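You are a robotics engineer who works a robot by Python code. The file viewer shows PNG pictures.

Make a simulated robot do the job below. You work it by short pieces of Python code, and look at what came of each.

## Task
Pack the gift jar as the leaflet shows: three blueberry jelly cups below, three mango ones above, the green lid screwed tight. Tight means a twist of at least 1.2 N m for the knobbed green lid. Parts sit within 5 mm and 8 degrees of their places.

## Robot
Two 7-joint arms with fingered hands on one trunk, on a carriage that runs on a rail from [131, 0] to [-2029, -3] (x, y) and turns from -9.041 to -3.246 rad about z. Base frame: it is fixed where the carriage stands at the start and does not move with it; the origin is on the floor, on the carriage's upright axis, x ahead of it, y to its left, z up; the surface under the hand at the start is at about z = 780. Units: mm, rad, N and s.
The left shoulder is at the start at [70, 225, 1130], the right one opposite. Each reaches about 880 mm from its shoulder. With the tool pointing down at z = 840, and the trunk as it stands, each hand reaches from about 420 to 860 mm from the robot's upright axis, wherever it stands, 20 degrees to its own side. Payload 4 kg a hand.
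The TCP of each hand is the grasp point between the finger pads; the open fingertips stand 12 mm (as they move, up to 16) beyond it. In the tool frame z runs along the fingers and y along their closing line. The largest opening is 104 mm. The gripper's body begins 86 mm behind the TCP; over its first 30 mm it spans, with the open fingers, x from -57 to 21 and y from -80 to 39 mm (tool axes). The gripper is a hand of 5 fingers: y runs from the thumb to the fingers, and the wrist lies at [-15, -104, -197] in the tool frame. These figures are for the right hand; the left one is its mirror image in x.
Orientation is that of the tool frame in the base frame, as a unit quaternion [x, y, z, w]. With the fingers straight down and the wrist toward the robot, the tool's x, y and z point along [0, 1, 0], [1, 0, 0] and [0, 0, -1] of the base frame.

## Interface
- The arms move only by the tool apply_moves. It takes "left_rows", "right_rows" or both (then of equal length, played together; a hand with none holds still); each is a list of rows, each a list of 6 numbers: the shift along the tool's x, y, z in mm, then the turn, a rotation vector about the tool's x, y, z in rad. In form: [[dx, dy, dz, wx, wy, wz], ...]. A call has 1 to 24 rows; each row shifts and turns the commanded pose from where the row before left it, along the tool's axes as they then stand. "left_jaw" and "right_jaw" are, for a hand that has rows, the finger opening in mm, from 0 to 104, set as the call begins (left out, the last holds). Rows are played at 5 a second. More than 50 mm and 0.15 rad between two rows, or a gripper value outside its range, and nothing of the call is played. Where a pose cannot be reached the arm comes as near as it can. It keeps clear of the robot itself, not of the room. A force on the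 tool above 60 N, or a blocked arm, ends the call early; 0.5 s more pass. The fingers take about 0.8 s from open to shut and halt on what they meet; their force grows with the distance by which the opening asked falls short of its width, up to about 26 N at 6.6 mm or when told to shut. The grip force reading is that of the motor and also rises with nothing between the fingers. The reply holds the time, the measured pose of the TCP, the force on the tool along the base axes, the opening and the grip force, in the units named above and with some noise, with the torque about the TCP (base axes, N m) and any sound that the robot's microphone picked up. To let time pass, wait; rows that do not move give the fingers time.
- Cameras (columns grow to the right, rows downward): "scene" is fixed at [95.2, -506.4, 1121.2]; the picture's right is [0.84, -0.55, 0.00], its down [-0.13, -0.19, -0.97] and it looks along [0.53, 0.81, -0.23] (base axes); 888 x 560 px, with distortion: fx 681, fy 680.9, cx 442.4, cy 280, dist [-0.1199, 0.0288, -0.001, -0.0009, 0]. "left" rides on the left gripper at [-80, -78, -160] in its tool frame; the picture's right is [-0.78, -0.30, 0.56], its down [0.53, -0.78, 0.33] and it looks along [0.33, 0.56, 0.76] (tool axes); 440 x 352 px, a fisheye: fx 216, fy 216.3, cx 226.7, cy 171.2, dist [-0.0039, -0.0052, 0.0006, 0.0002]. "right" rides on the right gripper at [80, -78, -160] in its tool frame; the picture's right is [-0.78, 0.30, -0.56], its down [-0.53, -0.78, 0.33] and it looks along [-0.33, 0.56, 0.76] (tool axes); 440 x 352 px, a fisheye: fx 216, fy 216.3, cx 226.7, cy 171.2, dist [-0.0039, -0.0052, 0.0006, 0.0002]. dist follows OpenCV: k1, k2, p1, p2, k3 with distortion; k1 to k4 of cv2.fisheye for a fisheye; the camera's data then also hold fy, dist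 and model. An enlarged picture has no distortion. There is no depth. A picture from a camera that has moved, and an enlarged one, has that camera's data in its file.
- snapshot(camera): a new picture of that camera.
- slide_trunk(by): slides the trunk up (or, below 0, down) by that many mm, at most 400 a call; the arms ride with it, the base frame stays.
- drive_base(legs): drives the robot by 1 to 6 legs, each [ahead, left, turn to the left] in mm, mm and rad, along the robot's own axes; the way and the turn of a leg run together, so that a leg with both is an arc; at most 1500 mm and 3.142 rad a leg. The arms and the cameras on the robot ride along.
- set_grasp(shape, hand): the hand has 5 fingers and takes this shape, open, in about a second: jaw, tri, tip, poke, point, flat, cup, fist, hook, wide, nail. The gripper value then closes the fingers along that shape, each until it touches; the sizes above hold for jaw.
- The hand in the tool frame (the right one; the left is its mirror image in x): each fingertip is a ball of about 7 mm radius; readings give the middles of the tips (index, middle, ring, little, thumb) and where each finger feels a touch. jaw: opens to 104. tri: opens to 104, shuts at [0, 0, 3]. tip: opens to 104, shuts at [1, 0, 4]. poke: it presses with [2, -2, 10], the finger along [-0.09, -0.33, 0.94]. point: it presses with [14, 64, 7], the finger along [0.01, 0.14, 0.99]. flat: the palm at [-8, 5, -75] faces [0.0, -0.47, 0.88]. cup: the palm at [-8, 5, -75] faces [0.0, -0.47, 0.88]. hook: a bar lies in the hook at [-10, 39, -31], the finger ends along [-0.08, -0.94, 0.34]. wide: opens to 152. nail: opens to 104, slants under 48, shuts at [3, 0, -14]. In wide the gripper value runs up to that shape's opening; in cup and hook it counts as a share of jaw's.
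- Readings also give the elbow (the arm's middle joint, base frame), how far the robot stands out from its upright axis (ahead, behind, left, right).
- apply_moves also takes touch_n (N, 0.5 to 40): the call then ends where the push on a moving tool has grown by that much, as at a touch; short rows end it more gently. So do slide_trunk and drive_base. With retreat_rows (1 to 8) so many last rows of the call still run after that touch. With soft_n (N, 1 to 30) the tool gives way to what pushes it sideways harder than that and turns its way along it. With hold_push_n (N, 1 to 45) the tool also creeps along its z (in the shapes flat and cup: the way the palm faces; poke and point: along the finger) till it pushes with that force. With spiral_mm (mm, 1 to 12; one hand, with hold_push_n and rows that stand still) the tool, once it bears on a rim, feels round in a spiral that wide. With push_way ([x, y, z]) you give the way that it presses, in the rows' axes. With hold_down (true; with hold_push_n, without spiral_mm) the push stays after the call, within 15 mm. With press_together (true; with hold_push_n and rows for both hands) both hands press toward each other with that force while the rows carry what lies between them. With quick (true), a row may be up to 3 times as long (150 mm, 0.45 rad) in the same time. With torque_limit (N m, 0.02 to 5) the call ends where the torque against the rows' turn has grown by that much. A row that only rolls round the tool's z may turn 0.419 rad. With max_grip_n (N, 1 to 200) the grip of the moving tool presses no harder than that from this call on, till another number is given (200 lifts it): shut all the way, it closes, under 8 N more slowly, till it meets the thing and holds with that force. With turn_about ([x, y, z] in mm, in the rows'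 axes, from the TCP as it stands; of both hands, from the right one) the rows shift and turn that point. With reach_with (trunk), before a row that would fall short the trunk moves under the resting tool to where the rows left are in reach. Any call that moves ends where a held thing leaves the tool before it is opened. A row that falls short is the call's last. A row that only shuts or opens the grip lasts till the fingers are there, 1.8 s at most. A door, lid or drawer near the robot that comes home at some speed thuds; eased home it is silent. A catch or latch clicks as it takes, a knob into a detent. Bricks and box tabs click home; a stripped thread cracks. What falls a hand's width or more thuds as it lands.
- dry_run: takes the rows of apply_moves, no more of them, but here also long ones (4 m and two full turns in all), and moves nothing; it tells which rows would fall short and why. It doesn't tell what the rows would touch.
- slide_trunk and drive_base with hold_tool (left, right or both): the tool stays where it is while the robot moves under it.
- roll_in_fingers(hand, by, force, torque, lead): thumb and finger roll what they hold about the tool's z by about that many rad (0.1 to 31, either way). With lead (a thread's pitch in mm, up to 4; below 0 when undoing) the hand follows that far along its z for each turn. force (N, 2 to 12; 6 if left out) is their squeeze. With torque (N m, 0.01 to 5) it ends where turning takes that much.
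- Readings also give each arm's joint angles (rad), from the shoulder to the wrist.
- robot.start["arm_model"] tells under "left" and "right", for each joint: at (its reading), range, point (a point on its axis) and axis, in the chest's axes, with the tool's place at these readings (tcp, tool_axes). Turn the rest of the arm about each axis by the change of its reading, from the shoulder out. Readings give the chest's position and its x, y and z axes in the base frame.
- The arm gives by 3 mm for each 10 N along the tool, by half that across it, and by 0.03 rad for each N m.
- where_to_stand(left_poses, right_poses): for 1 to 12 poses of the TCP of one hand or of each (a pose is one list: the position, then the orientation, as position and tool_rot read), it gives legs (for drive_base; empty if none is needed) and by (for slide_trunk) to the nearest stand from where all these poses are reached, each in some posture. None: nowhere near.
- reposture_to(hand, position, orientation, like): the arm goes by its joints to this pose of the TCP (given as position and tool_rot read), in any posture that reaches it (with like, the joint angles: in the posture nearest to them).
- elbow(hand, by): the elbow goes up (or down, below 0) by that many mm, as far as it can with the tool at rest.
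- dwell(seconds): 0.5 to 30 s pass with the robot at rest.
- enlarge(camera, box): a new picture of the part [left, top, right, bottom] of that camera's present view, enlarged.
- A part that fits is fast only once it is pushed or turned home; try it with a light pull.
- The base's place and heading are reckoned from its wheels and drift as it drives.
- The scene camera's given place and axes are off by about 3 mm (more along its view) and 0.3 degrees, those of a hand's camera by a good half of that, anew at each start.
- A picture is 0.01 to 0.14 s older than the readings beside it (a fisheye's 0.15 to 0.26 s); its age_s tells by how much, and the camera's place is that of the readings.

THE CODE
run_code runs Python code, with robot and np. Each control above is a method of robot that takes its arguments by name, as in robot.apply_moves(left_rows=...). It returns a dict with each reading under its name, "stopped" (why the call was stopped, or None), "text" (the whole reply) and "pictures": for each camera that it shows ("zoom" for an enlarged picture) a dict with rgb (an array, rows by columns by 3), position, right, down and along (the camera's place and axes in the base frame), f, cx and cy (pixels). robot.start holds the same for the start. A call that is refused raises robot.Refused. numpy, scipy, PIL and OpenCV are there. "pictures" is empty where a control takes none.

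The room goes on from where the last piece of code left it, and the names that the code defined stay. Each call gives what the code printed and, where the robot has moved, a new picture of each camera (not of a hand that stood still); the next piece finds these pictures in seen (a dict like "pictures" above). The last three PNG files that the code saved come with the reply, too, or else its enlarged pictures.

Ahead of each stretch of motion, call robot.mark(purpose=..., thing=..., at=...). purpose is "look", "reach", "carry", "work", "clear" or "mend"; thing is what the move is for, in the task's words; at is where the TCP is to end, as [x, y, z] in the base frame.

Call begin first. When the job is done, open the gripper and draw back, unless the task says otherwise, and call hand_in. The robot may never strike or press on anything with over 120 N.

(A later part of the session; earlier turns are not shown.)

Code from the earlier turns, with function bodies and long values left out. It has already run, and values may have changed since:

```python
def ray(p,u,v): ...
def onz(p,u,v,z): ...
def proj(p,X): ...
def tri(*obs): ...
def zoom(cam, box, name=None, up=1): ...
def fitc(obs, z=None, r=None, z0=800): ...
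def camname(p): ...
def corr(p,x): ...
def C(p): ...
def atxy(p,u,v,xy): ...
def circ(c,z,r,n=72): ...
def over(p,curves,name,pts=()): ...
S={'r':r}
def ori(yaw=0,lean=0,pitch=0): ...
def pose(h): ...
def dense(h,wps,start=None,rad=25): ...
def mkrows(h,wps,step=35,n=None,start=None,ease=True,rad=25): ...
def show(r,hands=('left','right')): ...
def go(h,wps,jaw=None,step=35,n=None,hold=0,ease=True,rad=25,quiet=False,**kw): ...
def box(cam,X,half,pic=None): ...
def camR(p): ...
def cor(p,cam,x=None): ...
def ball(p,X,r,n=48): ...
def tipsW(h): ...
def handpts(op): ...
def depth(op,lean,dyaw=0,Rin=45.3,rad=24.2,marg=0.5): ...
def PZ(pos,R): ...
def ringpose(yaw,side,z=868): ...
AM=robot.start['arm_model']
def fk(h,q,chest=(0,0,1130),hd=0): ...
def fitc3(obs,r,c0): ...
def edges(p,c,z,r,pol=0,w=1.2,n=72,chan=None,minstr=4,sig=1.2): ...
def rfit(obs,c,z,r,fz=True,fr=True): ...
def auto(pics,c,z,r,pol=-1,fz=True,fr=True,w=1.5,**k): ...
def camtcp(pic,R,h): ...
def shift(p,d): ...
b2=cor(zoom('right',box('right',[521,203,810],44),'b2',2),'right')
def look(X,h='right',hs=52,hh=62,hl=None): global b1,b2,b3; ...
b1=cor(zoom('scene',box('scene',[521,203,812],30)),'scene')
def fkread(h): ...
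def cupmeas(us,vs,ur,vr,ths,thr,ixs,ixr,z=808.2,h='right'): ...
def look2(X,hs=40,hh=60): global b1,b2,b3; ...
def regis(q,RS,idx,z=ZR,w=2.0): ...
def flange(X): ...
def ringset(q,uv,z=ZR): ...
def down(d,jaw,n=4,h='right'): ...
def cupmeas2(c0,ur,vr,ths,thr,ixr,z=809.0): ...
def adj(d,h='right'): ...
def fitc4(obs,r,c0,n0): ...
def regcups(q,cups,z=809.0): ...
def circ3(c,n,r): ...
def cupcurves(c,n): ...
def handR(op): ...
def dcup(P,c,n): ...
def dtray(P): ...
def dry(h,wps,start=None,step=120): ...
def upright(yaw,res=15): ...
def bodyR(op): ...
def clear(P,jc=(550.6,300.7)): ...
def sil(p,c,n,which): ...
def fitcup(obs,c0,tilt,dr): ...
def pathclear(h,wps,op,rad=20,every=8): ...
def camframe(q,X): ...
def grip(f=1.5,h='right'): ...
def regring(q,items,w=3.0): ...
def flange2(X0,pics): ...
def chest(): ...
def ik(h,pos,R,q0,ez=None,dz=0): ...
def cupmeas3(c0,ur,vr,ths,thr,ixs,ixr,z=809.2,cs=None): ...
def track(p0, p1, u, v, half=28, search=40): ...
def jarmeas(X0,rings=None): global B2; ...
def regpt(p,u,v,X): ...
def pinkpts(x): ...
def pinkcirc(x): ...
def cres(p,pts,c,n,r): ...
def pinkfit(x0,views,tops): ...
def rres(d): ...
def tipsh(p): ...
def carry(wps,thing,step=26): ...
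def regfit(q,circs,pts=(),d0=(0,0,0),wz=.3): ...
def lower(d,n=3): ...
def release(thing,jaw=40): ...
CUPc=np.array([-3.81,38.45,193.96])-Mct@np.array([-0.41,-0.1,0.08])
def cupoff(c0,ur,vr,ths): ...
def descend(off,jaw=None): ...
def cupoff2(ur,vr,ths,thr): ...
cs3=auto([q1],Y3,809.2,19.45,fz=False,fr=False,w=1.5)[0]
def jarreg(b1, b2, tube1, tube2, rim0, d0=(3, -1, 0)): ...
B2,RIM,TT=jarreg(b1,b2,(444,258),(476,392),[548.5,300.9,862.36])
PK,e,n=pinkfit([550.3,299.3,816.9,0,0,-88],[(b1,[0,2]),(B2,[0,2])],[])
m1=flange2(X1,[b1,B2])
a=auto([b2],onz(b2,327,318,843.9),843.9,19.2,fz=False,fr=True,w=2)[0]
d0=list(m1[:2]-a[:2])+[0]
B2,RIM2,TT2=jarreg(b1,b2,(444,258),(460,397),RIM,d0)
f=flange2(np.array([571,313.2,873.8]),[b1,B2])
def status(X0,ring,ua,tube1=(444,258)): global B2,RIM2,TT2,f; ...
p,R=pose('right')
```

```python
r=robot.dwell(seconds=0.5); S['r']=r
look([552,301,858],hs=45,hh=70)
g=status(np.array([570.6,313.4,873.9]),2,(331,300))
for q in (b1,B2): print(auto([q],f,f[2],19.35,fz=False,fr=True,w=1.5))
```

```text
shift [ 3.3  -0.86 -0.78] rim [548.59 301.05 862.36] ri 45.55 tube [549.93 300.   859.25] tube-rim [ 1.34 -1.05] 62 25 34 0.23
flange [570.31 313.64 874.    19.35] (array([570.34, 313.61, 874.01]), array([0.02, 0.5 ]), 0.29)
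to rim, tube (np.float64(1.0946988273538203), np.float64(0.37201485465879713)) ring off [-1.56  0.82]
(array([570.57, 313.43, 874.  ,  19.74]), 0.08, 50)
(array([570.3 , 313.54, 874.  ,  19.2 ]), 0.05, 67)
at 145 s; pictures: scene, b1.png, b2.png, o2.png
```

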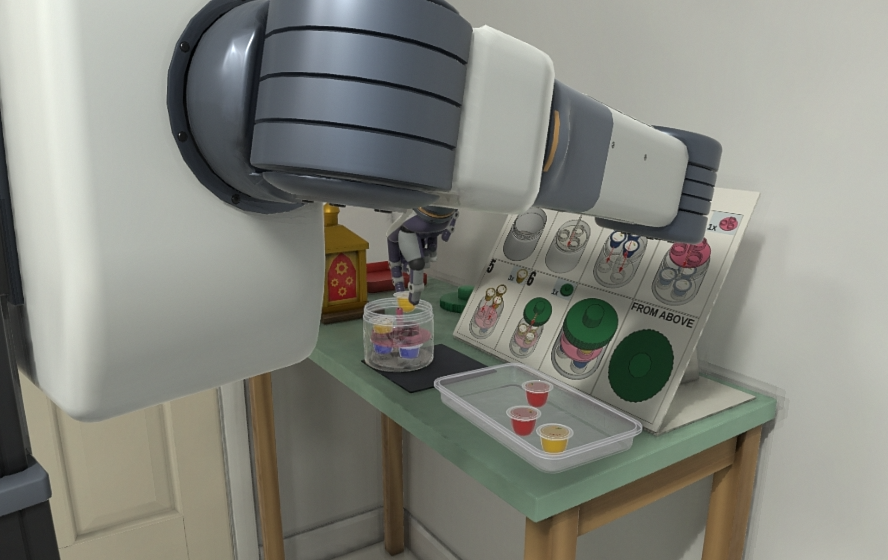

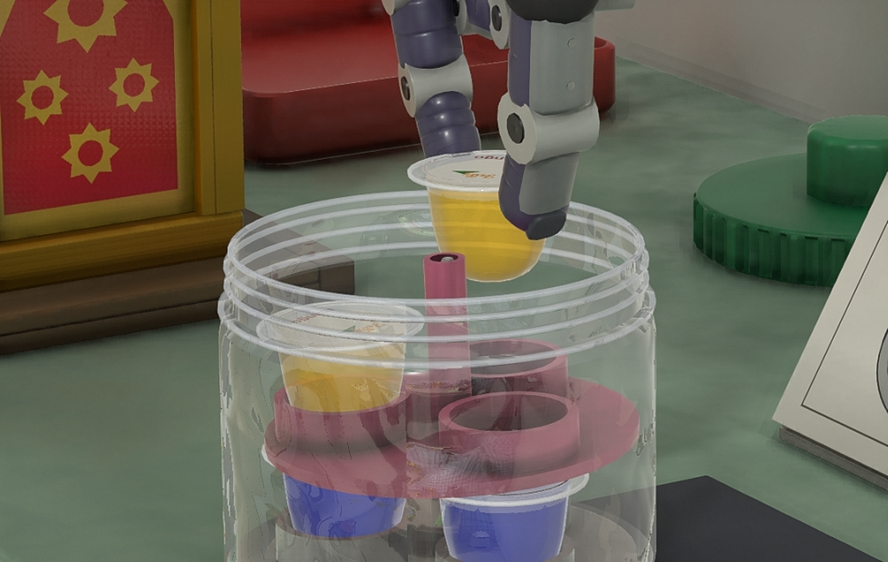

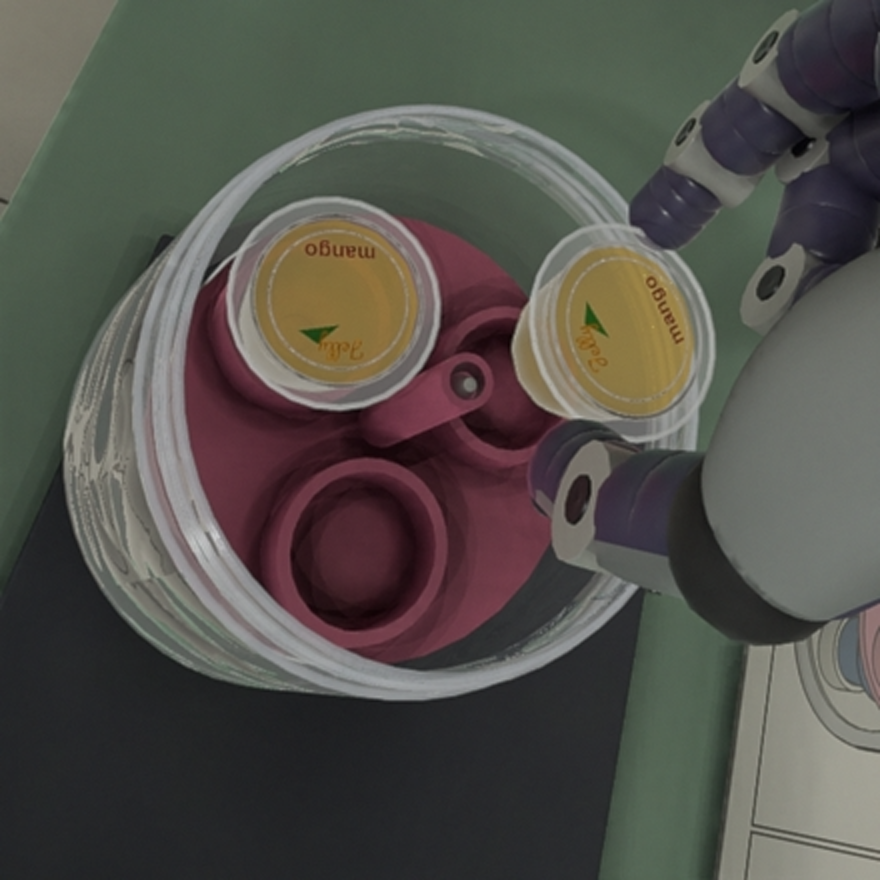

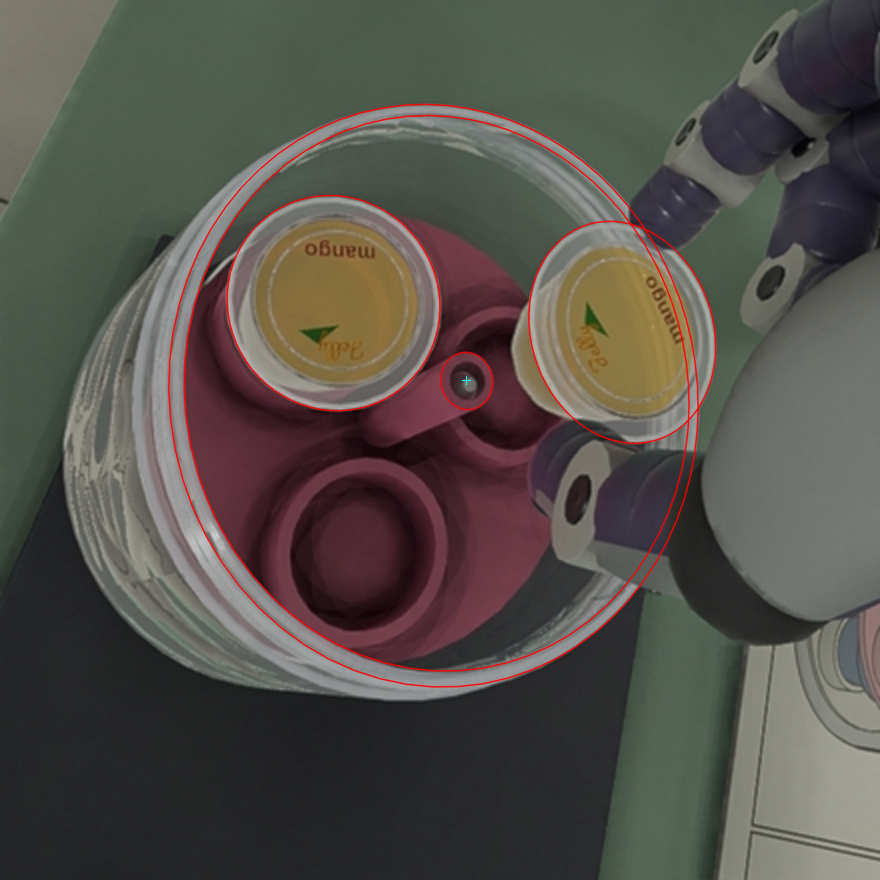

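```python
release('second mango jelly cup',41)
```

```text
t 146.4 stopped None
right [566.9, 309.5, 879.9] [0.071, 0.997, 0.013, 0.002] F [0.6, 0.0, -0.4] M [0.02, -0.02, 0.0] gap 41.1 grip 0.1
   tips [-0.4, 27.2, 3.7] [-0.2, -28.0, 2.4] q [1.379, 0.051, -1.508, 1.463, -1.932, 0.949, -2.878] elbow [568.5, -120.1, 1068.7]
   left_mean force [-0.11, 0.05, 0.01]
   right_mean force [-0.16, 0.01, 0.02]
   right joints allow a turn about the tool's z of [1.571, 0.0]
at 146 s; pictures: scene, right, b1.png, b2.png
```

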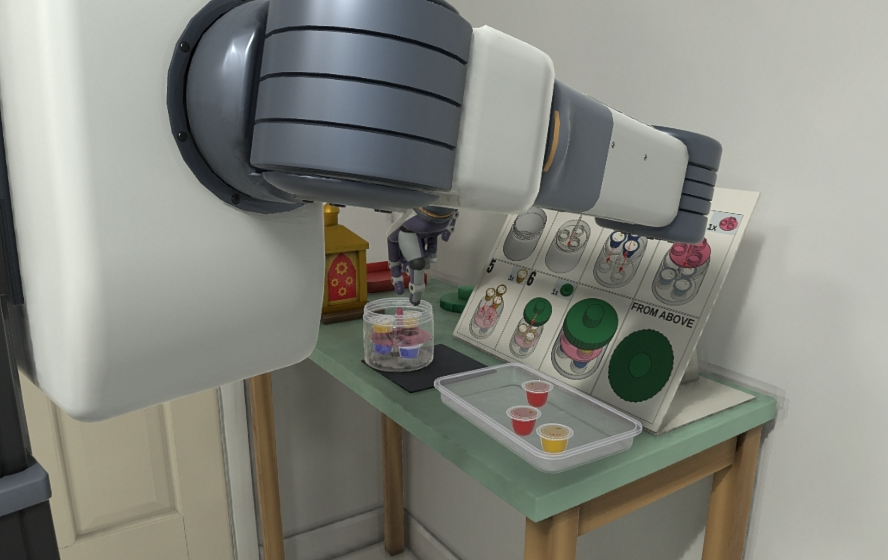

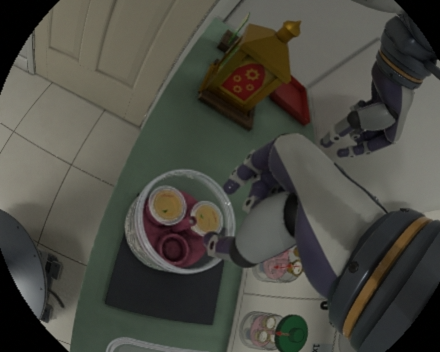

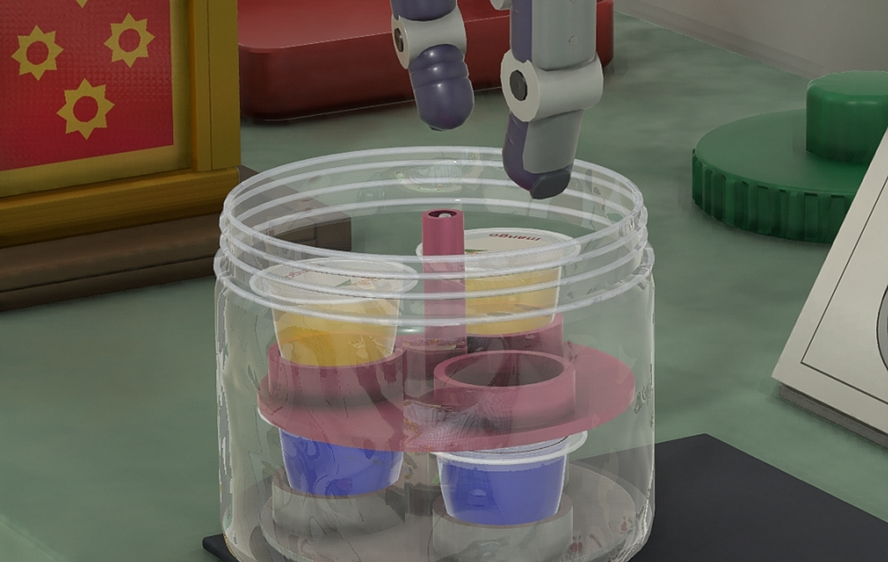

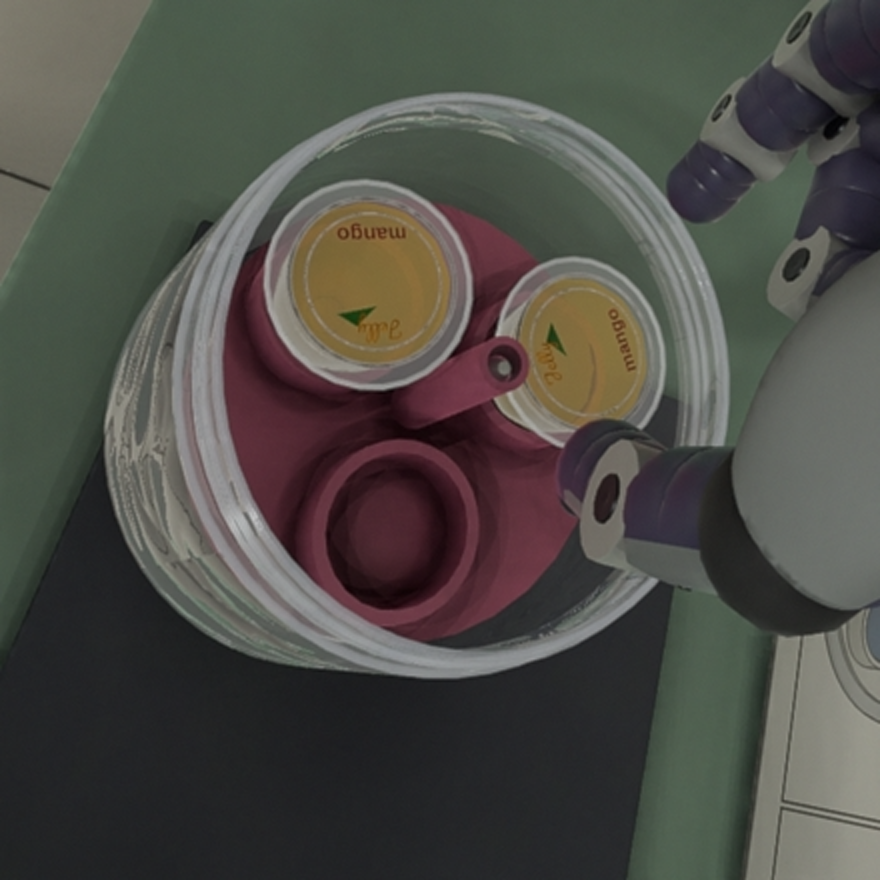

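```python
B2,RIM,TT=jarreg(b1,b2,(443,214),(503,365),RIM,(3.3,-0.86,-0.78))
X1,e=tri((b1,334,279),(B2,368,285)); m1=flange2(X1,[b1,B2])
X1,e=tri((b1,498,248),(B2,580,352)); m2=flange2(X1,[b1,B2])
r1=auto([b1,B2],[551.5,274.8],829,13.4,pol=1,fr=False); print(r1)
for a in (-95,-88,-80):
    d=np.array([np.cos(np.radians(a)),np.sin(np.radians(a))]); print(a,45.55-4.8-38.5-(TT[:2]-RIM[:2])@d)
over(B2,[circ(m2,m2[2],19.35),circ(RIM,RIM[2],45.5),circ(RIM,RIM[2],47.63),circ(TT,TT[2],4.8),circ(m1,m1[2],19.3),circ(r1[0],r1[0][2],13.4)],'o2',[TT])
```

```text
shift [ 3.21 -0.98 -0.86] rim [548.6  301.06 862.36] ri 45.64 tube [550.33 299.82 859.26] tube-rim [ 1.73 -1.24] 66 29 35 0.22
flange [528.06 310.94 844.59  19.35] (array([527.94, 310.7 , 844.75]), array([-0.02,  0.5 ]), 0.27)
flange [572.3  312.63 844.28  19.35] (array([572.42, 312.85, 844.13]), array([-0.24,  0.55]), 0.29)
(array([551.35, 274.75, 828.76,  13.4 ]), 0.1, 138)
-95 1.1661279005500282
-88 0.9510490903399444
-80 0.7291302901129066
at 146 s; pictures: o2.png
```

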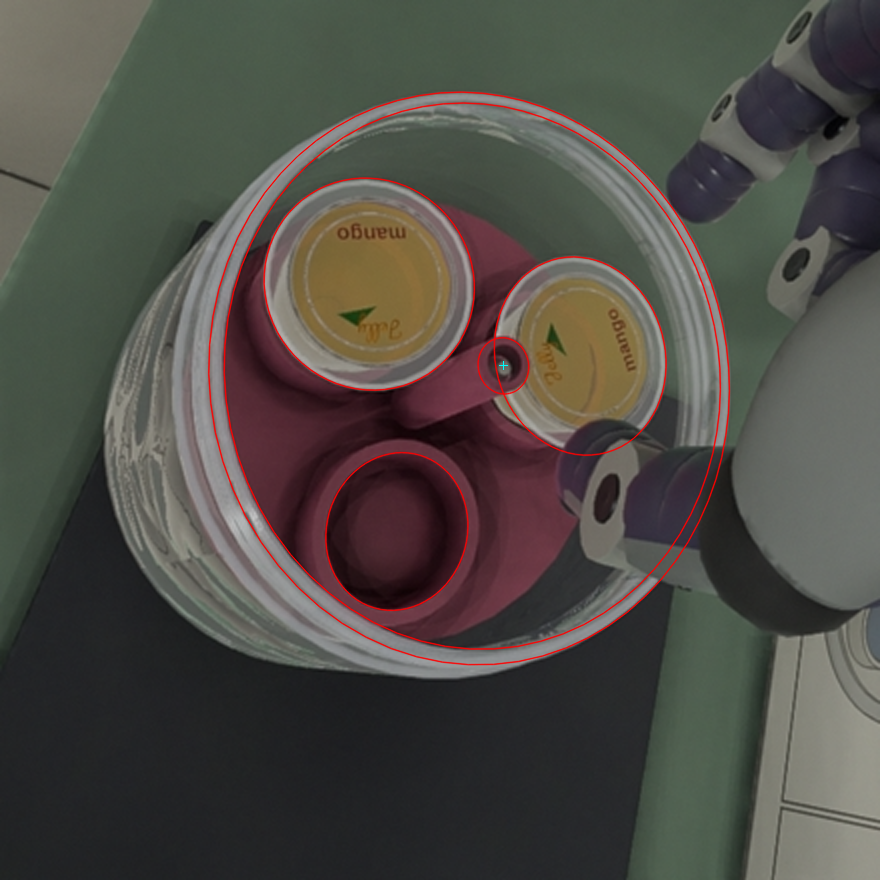

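```python
p,R=pose('right')
T=np.array([539.5,-37.0,828.])
wps=[([p[0],p[1]-4,903],ori(80,0,-1.5)),([555,170,905],ori(35,0,-1.5)),([T[0],T[1]+10,875],ori(-42,0,-1.5)),(T,ori(-47,0,-1.5))]
t=dry('right',wps); print(pathclear('right',wps,45)); print(t[-900:])
print(len(mkrows('right',wps,step=45,rad=18)))
```

```text
7 rows: every row is in reach
right 
{'jar': (3.7, 0.0), 'table': (38.2, 0.99), 'tray': (9.7, 0.99), 'leaflet': (99.0, 0.0)}
every row is in reach
right fingertips at the last pose, as now bent (base frame): [[559.0, -57.0, 825.0], [530.0, -39.0, 875.0], [516.0, -47.0, 884.0], [507.0, -54.0, 890.0], [521.0, -16.0, 824.0]]
19
at 146 s; pictures: scene
```

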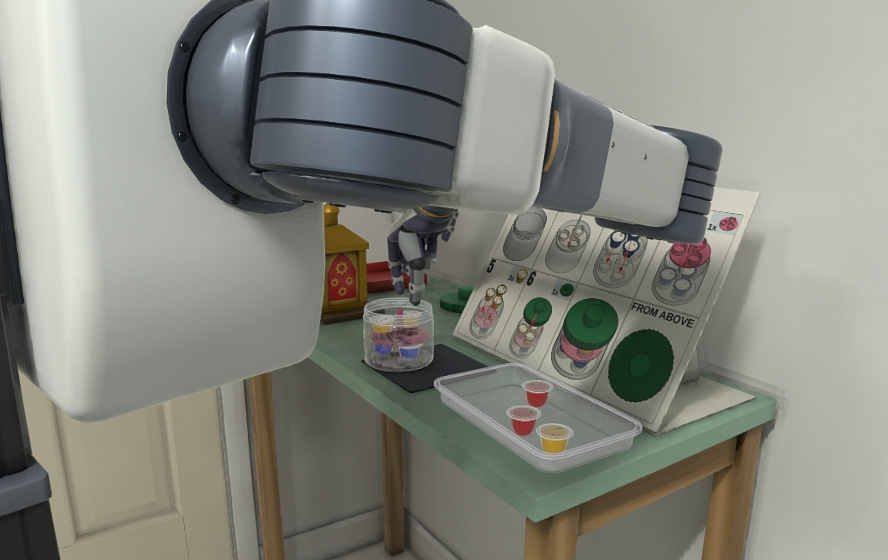

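```python
print(np.array(AM['right']['range'])); print(np.array(AM['left']['range']))
q=np.array(S['r']['right_joint angles'])
PP,QQ=dense('right',wps,None,18)
for i in np.linspace(0,len(PP)-1,9).astype(int):
    q,e,err=ik('right',PP[i],QQ[i],q,ez=1050); print(PP[i].round(),q.round(2),e.round(),round(err,2))
```

```text
[[-1.15  2.97]
 [-0.4   2.57]
 [-2.57  2.57]
 [ 0.03  2.51]
 [-2.86  2.86]
 [-2.01  2.01]
 [-3.    3.  ]]
[[-1.15  2.97]
 [-0.4   2.57]
 [-2.57  2.57]
 [ 0.03  2.51]
 [-2.86  2.86]
 [-2.01  2.01]
 [-3.    3.  ]]
[567. 310. 880.] [ 1.32  0.05 -1.44  1.47 -1.98  1.01 -2.9 ] [ 566. -121. 1050.] 0.0
[564. 268. 904.] [ 1.32  0.15 -1.39  1.7  -2.18  1.17 -2.53] [ 572. -154. 1050.] 0.0
[559. 217. 904.] [ 1.32  0.24 -1.42  1.91 -2.34  1.36 -2.14] [ 576. -185. 1050.] 0.0
[555. 167. 904.] [ 1.32  0.3  -1.43  2.06 -2.42  1.58 -1.82] [ 576. -206. 1050.] 0.0
[551. 123. 898.] [ 1.32  0.33 -1.47  2.15 -2.44  1.79 -1.52] [ 576. -215. 1050.] 0.0
[548.  80. 891.] [ 1.32  0.35 -1.5   2.21 -2.41  1.98 -1.23] [ 575. -222. 1050.] 0.0
[545.  37. 885.] [ 1.32  0.38 -1.53  2.24 -2.32  2.13 -0.94] [ 574. -233. 1050.] 0.0
[541.  -7. 878.] [ 1.31  0.43 -1.54  2.26 -2.19  2.23 -0.64] [ 572. -250. 1050.] 0.0
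[540. -37. 828.] [ 1.32  0.47 -1.71  2.21 -2.14  2.14 -0.38] [ 570. -265. 1050.] 0.0
at 146 s; pictures: none, as the robot has not moved
```

```python
for yaw in (-47,38):
  for ez in (850,900,950,1000,1050,1100,1150,1200):
    q2,e,err=ik('right',np.array([540,-37,813.]),ori(yaw,0,-1.5),q if yaw<0 else np.array([1.168,0.995,-1.562,2.309,-2.585,1.197,-1.906]),ez=ez); print(yaw,ez,q2.round(2),e.round(),round(err,2))
```

```text
-47 850 [ 0.52  0.31 -0.97  2.19 -3.22  2.48 -1.34] [ 433. -246.  850.] 0.0
-47 900 [ 0.74  0.42 -1.19  2.19 -2.8   2.45 -0.95] [ 487. -267.  900.] 0.0
-47 950 [ 0.94  0.47 -1.39  2.19 -2.51  2.36 -0.68] [ 524. -275.  950.] 0.0
-47 1000 [ 1.14  0.49 -1.58  2.19 -2.31  2.23 -0.5 ] [ 551. -273. 1000.] 0.0
-47 1050 [ 1.32  0.47 -1.76  2.19 -2.16  2.1  -0.37] [ 570. -263. 1050.] 0.0
-47 1100 [ 1.5   0.42 -1.93  2.19 -2.04  1.95 -0.27] [ 581. -247. 1100.] 0.0
-47 1150 [ 1.66  0.35 -2.09  2.19 -1.94  1.78 -0.2 ] [ 584. -223. 1150.] 0.0
-47 1200 [ 1.82  0.25 -2.25  2.19 -1.84  1.6  -0.14] [ 578. -192. 1200.] 0.0
38 850 [ 0.13  0.6  -0.49  2.44 -2.73  1.53 -2.72] [ 342. -368.  850.] 0.0
38 900 [ 0.3   0.8  -0.7   2.44 -2.68  1.42 -2.49] [ 387. -409.  900.] 0.0
38 950 [ 0.53  0.93 -0.96  2.44 -2.66  1.33 -2.3 ] [ 423. -429.  950.] 0.0
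38 1000 [ 0.82  1.01 -1.28  2.44 -2.65  1.24 -2.13] [ 454. -437. 1000.] 0.0
38 1050 [ 1.14  1.03 -1.64  2.44 -2.67  1.15 -1.95] [ 481. -434. 1050.] 0.0
38 1100 [ 1.46  0.99 -1.98  2.44 -2.69  1.07 -1.77] [ 505. -420. 1100.] 0.0
38 1150 [ 1.71  0.89 -2.27  2.44 -2.74  1.   -1.58] [ 524. -397. 1150.] 0.0
38 1200 [ 1.91  0.75 -2.5   2.44 -2.81  0.92 -1.35] [ 538. -361. 1200.] 0.0
at 146 s; pictures: none, as the robot has not moved
```

```python
robot.mark(purpose='reach',thing='third mango jelly cup',at=[540,-37,813])
rows=mkrows('right',wps,step=45,rad=18)+[[0.]*6]*4
r=robot.apply_moves(right_rows=rows,right_jaw=45); S['r']=r; show(r,('right',))
csY=cs3.copy()
look(csY[:3]+[0,0,5],h='right',hs=45,hh=62)
```

```text
t 151.1 stopped None
right [540.1, -37.2, 828.5] [0.93, 0.368, 0.003, 0.014] F [0.5, 0.5, 0.1] M [-0.01, 0.04, 0.04] gap 43.8 grip 0.2
   tips [-0.7, 29.7, 4.1] [0.3, -29.8, 3.0] q [1.712, 0.351, -2.08, 2.208, -1.881, 1.784, -0.208] elbow [583.7, -220.9, 1165.5]
   left_mean force [0.06, -0.17, -0.31]
   right_mean force [-0.04, -0.08, -0.28]
   right joints allow a turn about the tool's z of [3.84, -2.094]
at 151 s; pictures: scene, right, b1.png, b2.png
```

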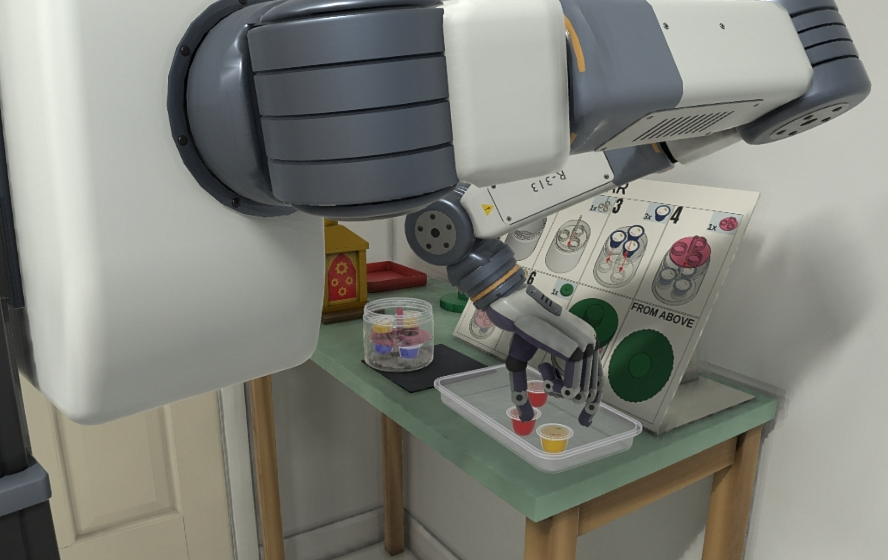

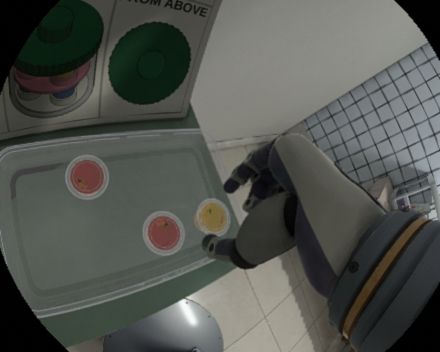

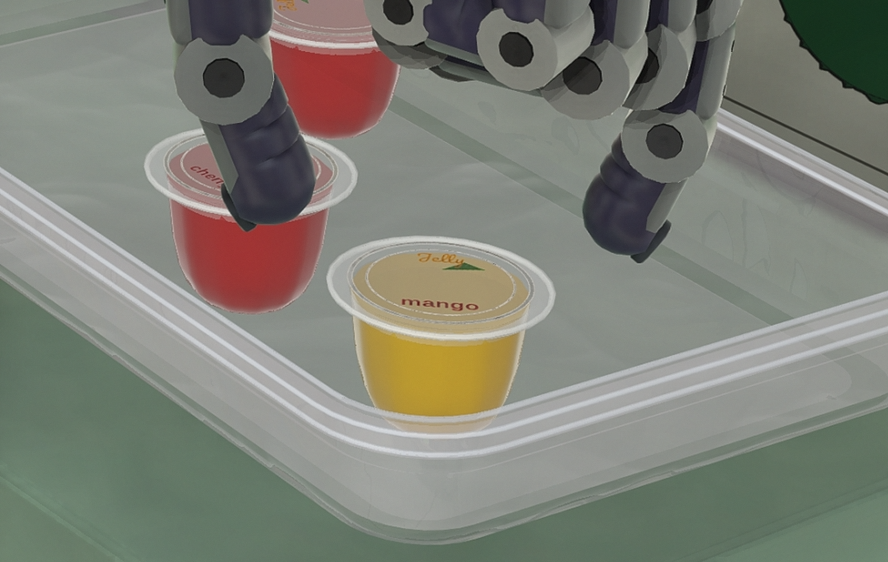

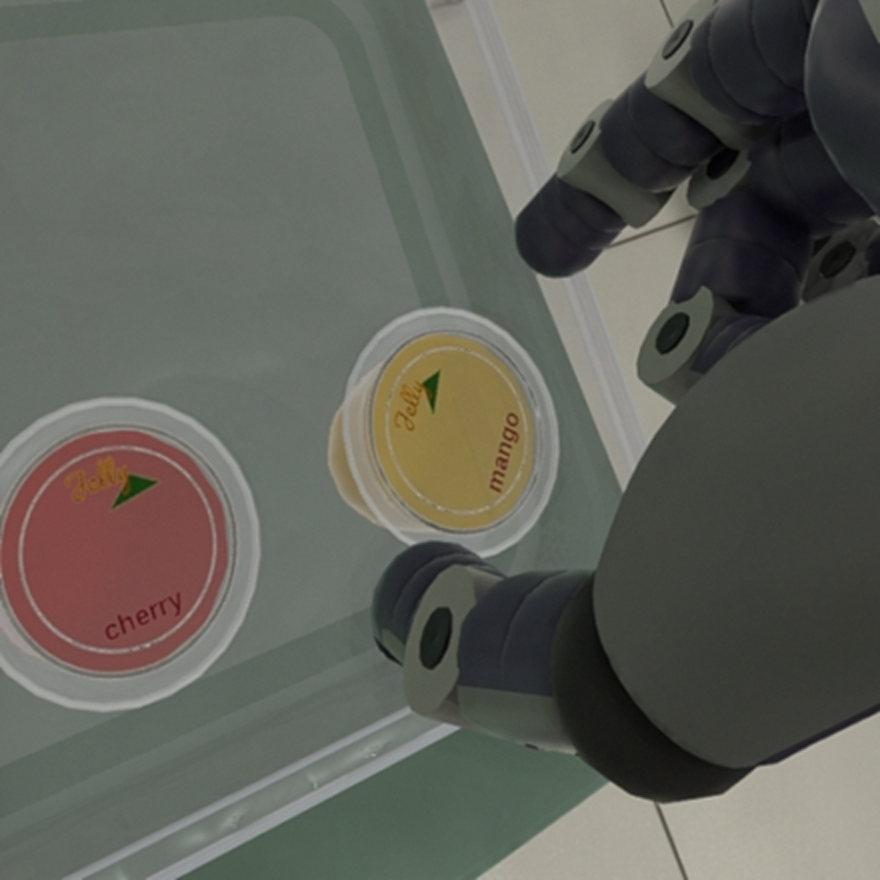

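```python
cs,mid,off=cupmeas3(csY,451,433,(272,184),(433,602),(625,213),(560,233)); print(off); csY=cs.copy()
cr=auto([b2],onz(b2,451,433,809.2),809.2,19.1,fz=False,w=2)[0]; B2=shift(b2,cs[:2]-cr[:2])
th,e1=tri((b1,272,184),(B2,433,602)); ix,e2=tri((b1,625,213),(B2,560,233))
M=np.array([B2['right'],B2['down'],B2['along']]); p,R=pose('right')
print('by cam frame',R.inv().apply(M.T@(camframe(B2,cs[:3])-CUPc)), 'scaled', R.inv().apply(M.T@(camframe(B2,cs[:3])*19.14/cr[3]-CUPc)))
for q,nm in((b1,'o1'),(B2,'o2')): over(q,[ball(q,th,7),ball(q,ix,7),circ(cs,809.2,19.3)],nm,[mid])
```

```text
[540.15 -36.8  809.2   19.45] [538.26 -38.2  809.2   19.07]
[521.58 -14.21 823.78] [561.86 -57.35 825.07] [0.15, 0.15] [0.13, 0.13] mid-tcp [ 2.18 -0.04  4.06] cup-mid (tool) [-1.77 -0.76 15.22]
cam frame: cup [-12.15  44.61 205.96] th [-13.41  60.84 177.62] ix [  3.74  15.12 210.81]
[-1.77 -0.46 16.92]
by cam frame [-1.21 -0.65 15.9 ] scaled [-1.52 -0.37 16.56]
at 151 s; pictures: o1.png, o2.png
```

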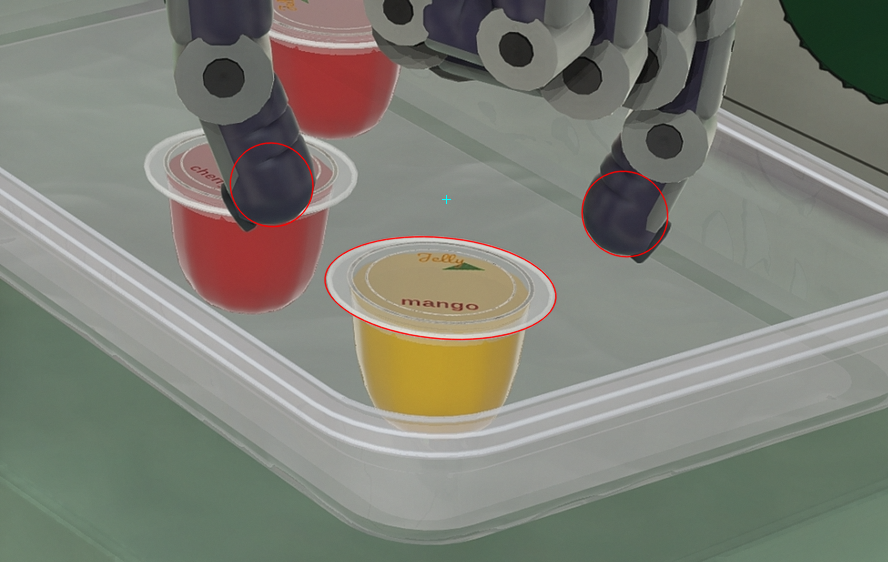

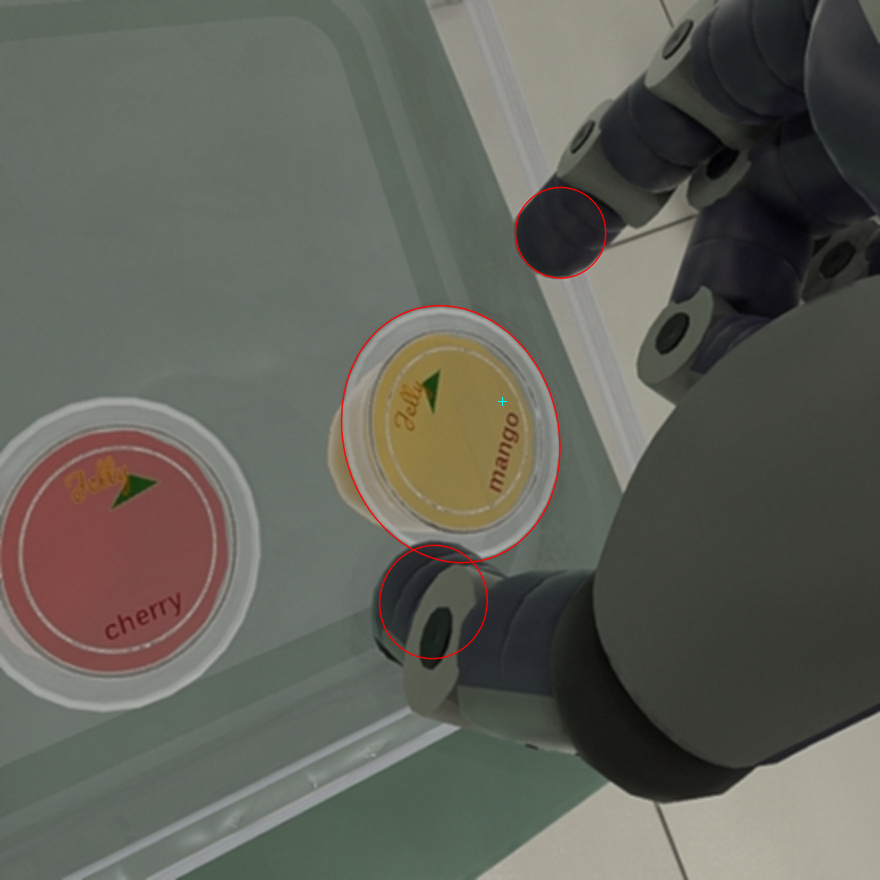

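```python
descend([-1.6,-0.4,16.5])
```

```text
t 152.6 stopped None
right [539.6, -38.2, 812.3] [0.93, 0.368, 0.003, 0.014] F [-0.6, 0.0, 0.9] M [0.0, -0.01, -0.02] gap 43.8 grip 0.1
   tips [-0.7, 29.7, 4.1] [0.3, -29.8, 3.0] q [1.677, 0.342, -2.108, 2.192, -1.92, 1.768, -0.194] elbow [583.6, -219.4, 1155.1]
   left_mean force [0.08, -0.33, 0.25]
   right_mean force [-0.16, 0.19, 0.18]
   right joints allow a turn about the tool's z of [3.84, -2.094]
at 153 s; pictures: scene, right, b1.png, b2.png
```

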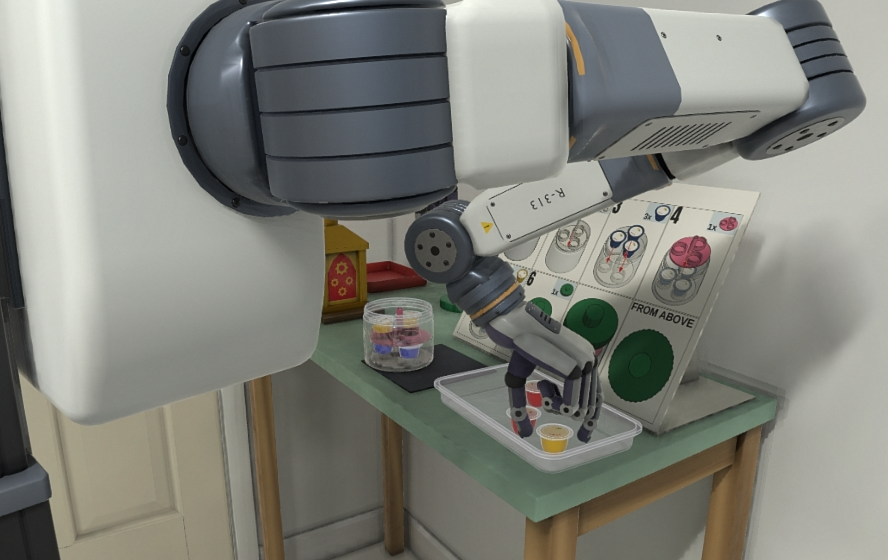

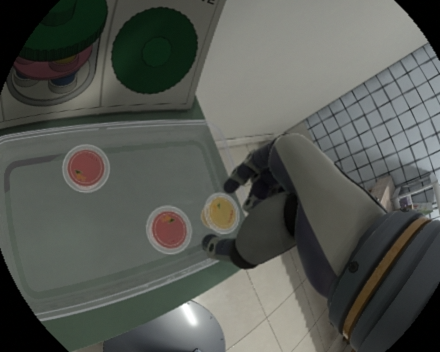

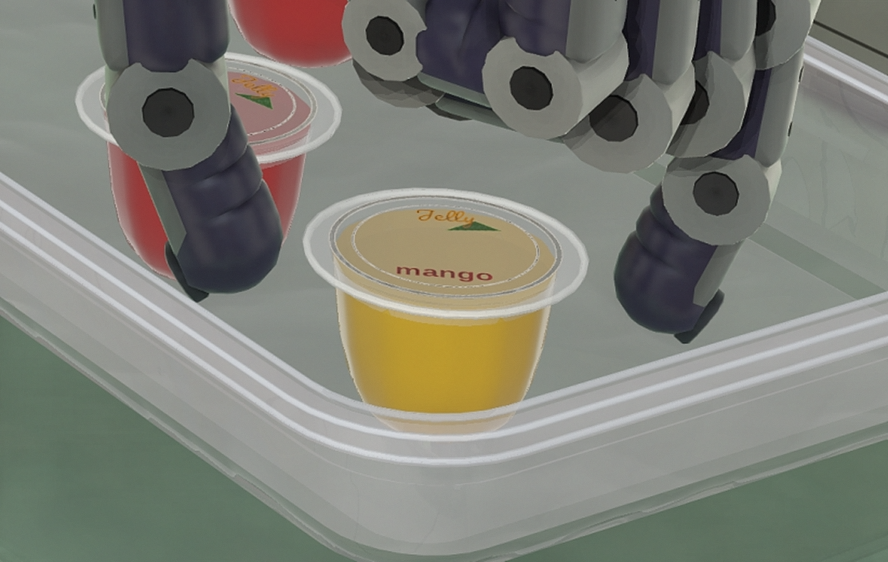

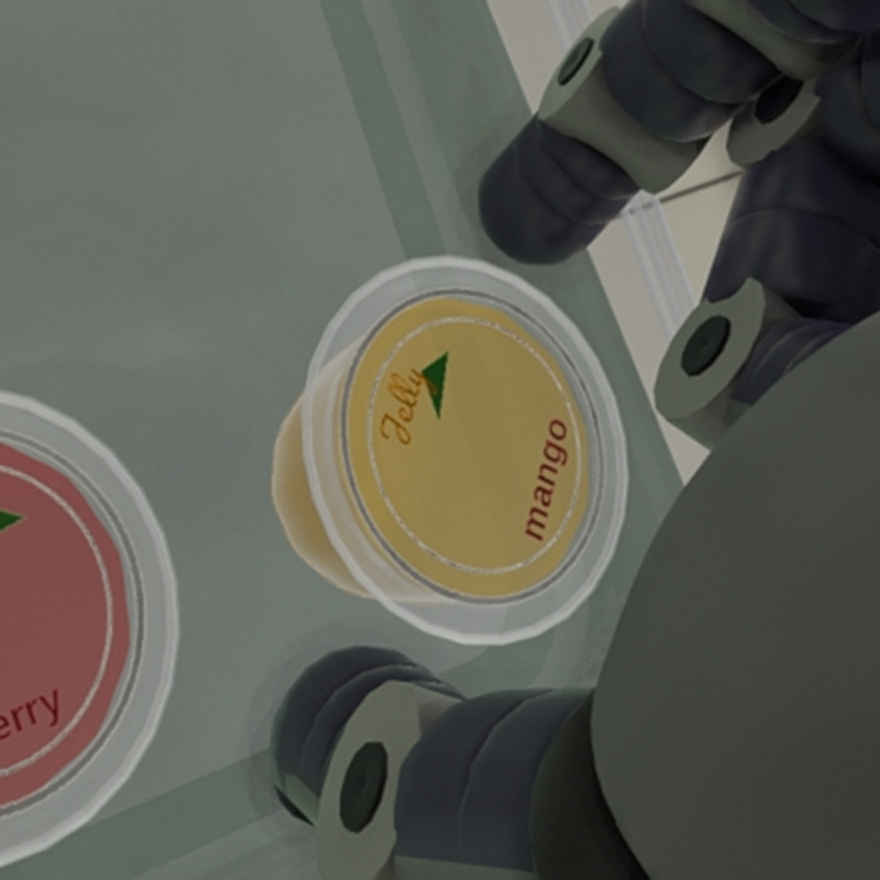

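```python
cs,mid,off=cupmeas3(csY,465,450,(230,243),(357,733),(667,282),(539,201)); print(off)
cr=auto([b2],onz(b2,465,450,809.2),809.2,19.1,fz=False,w=2)[0]; B2=shift(b2,cs[:2]-cr[:2])
th,e1=tri((b1,230,243),(B2,357,733)); ix,e2=tri((b1,667,282),(B2,539,201))
M=np.array([B2['right'],B2['down'],B2['along']]); p,R=pose('right')
print('by cam frame',R.inv().apply(M.T@(camframe(B2,cs[:3])-CUPc)), 'scaled', R.inv().apply(M.T@(camframe(B2,cs[:3])*19.14/cr[3]-CUPc)))
for q,nm in((b1,'o1'),(B2,'o2')): over(q,[ball(q,th,7),ball(q,ix,7),circ(cs,809.2,19.3)],nm,[mid])
```

```text
[540.12 -36.81 809.2   19.45] [538.73 -38.16 809.2   19.14]
[520.58 -15.01 806.59] [560.93 -57.91 807.71] [0.22, 0.22] [0.08, 0.08] mid-tcp [ 2.06 -0.63  5.13] cup-mid (tool) [-0.72 -0.12 -2.05]
cam frame: cup [ -3.45  37.95 193.74] th [-13.61  60.98 178.57] ix [  3.38  15.33 211.69]
[-0.72  0.18 -0.35]
by cam frame [-0.35  0.27 -0.46] scaled [-0.34  0.26 -0.48]
at 153 s; pictures: o1.png, o2.png
```

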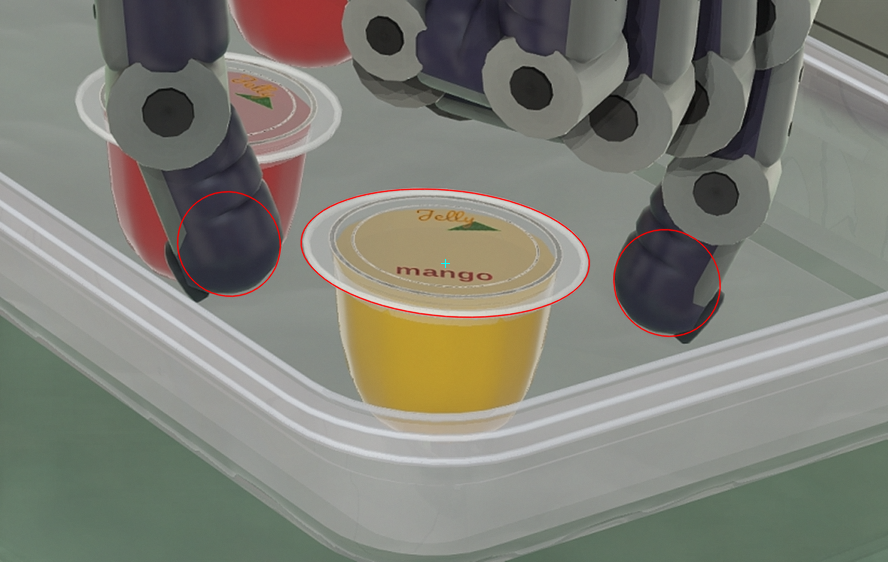

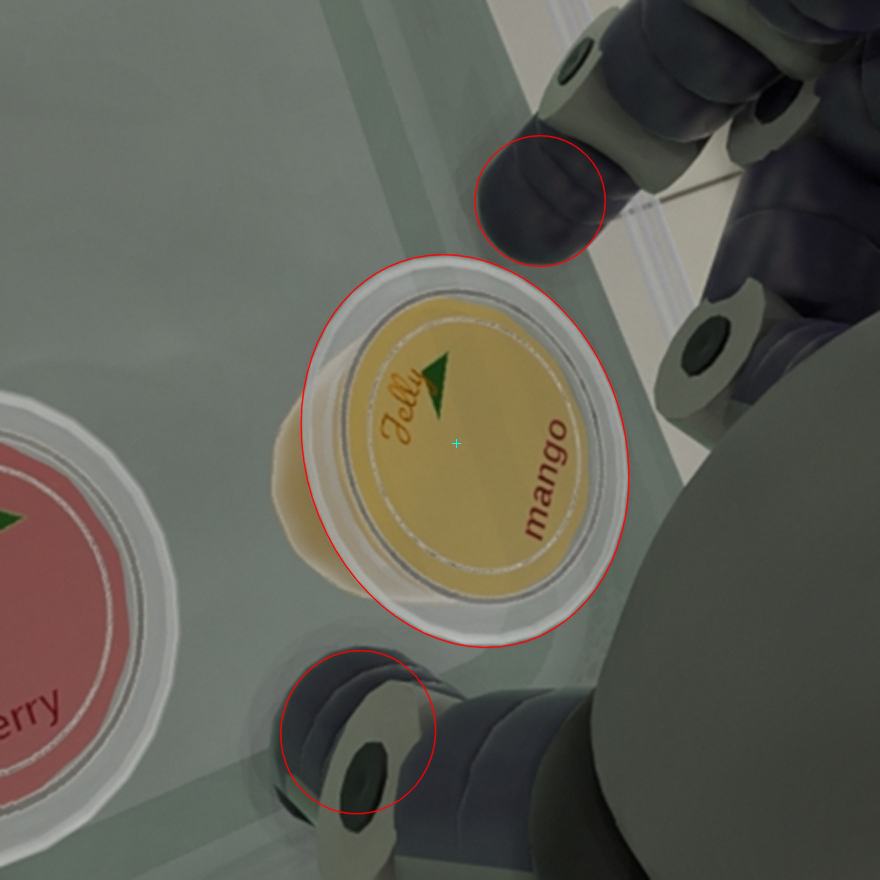

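```python
r=grip(); look(csY[:3],h='right',hs=36,hh=45)
```

```text
t 154.2 stopped None
right [539.6, -38.2, 812.4] [0.93, 0.368, 0.003, 0.014] F [0.5, -0.6, -0.1] M [0.0, 0.0, -0.03] gap 32.4 grip 1.3
   tips [-0.3, 24.4, 3.4] [-0.2, -25.7, 2.9] q [1.677, 0.342, -2.108, 2.192, -1.92, 1.768, -0.194] elbow [583.6, -219.4, 1155.1]
   left_mean force [0.04, -0.13, 0.06]
   right_mean force [-0.05, 0.2, -0.09]
   right_touch [[0.1, 17.4, 3.8], None, None, None, [-1.3, -19.9, 2.2]]
   right joints allow a turn about the tool's z of [3.84, -2.094]
at 154 s; pictures: scene, right, b1.png, b2.png
```

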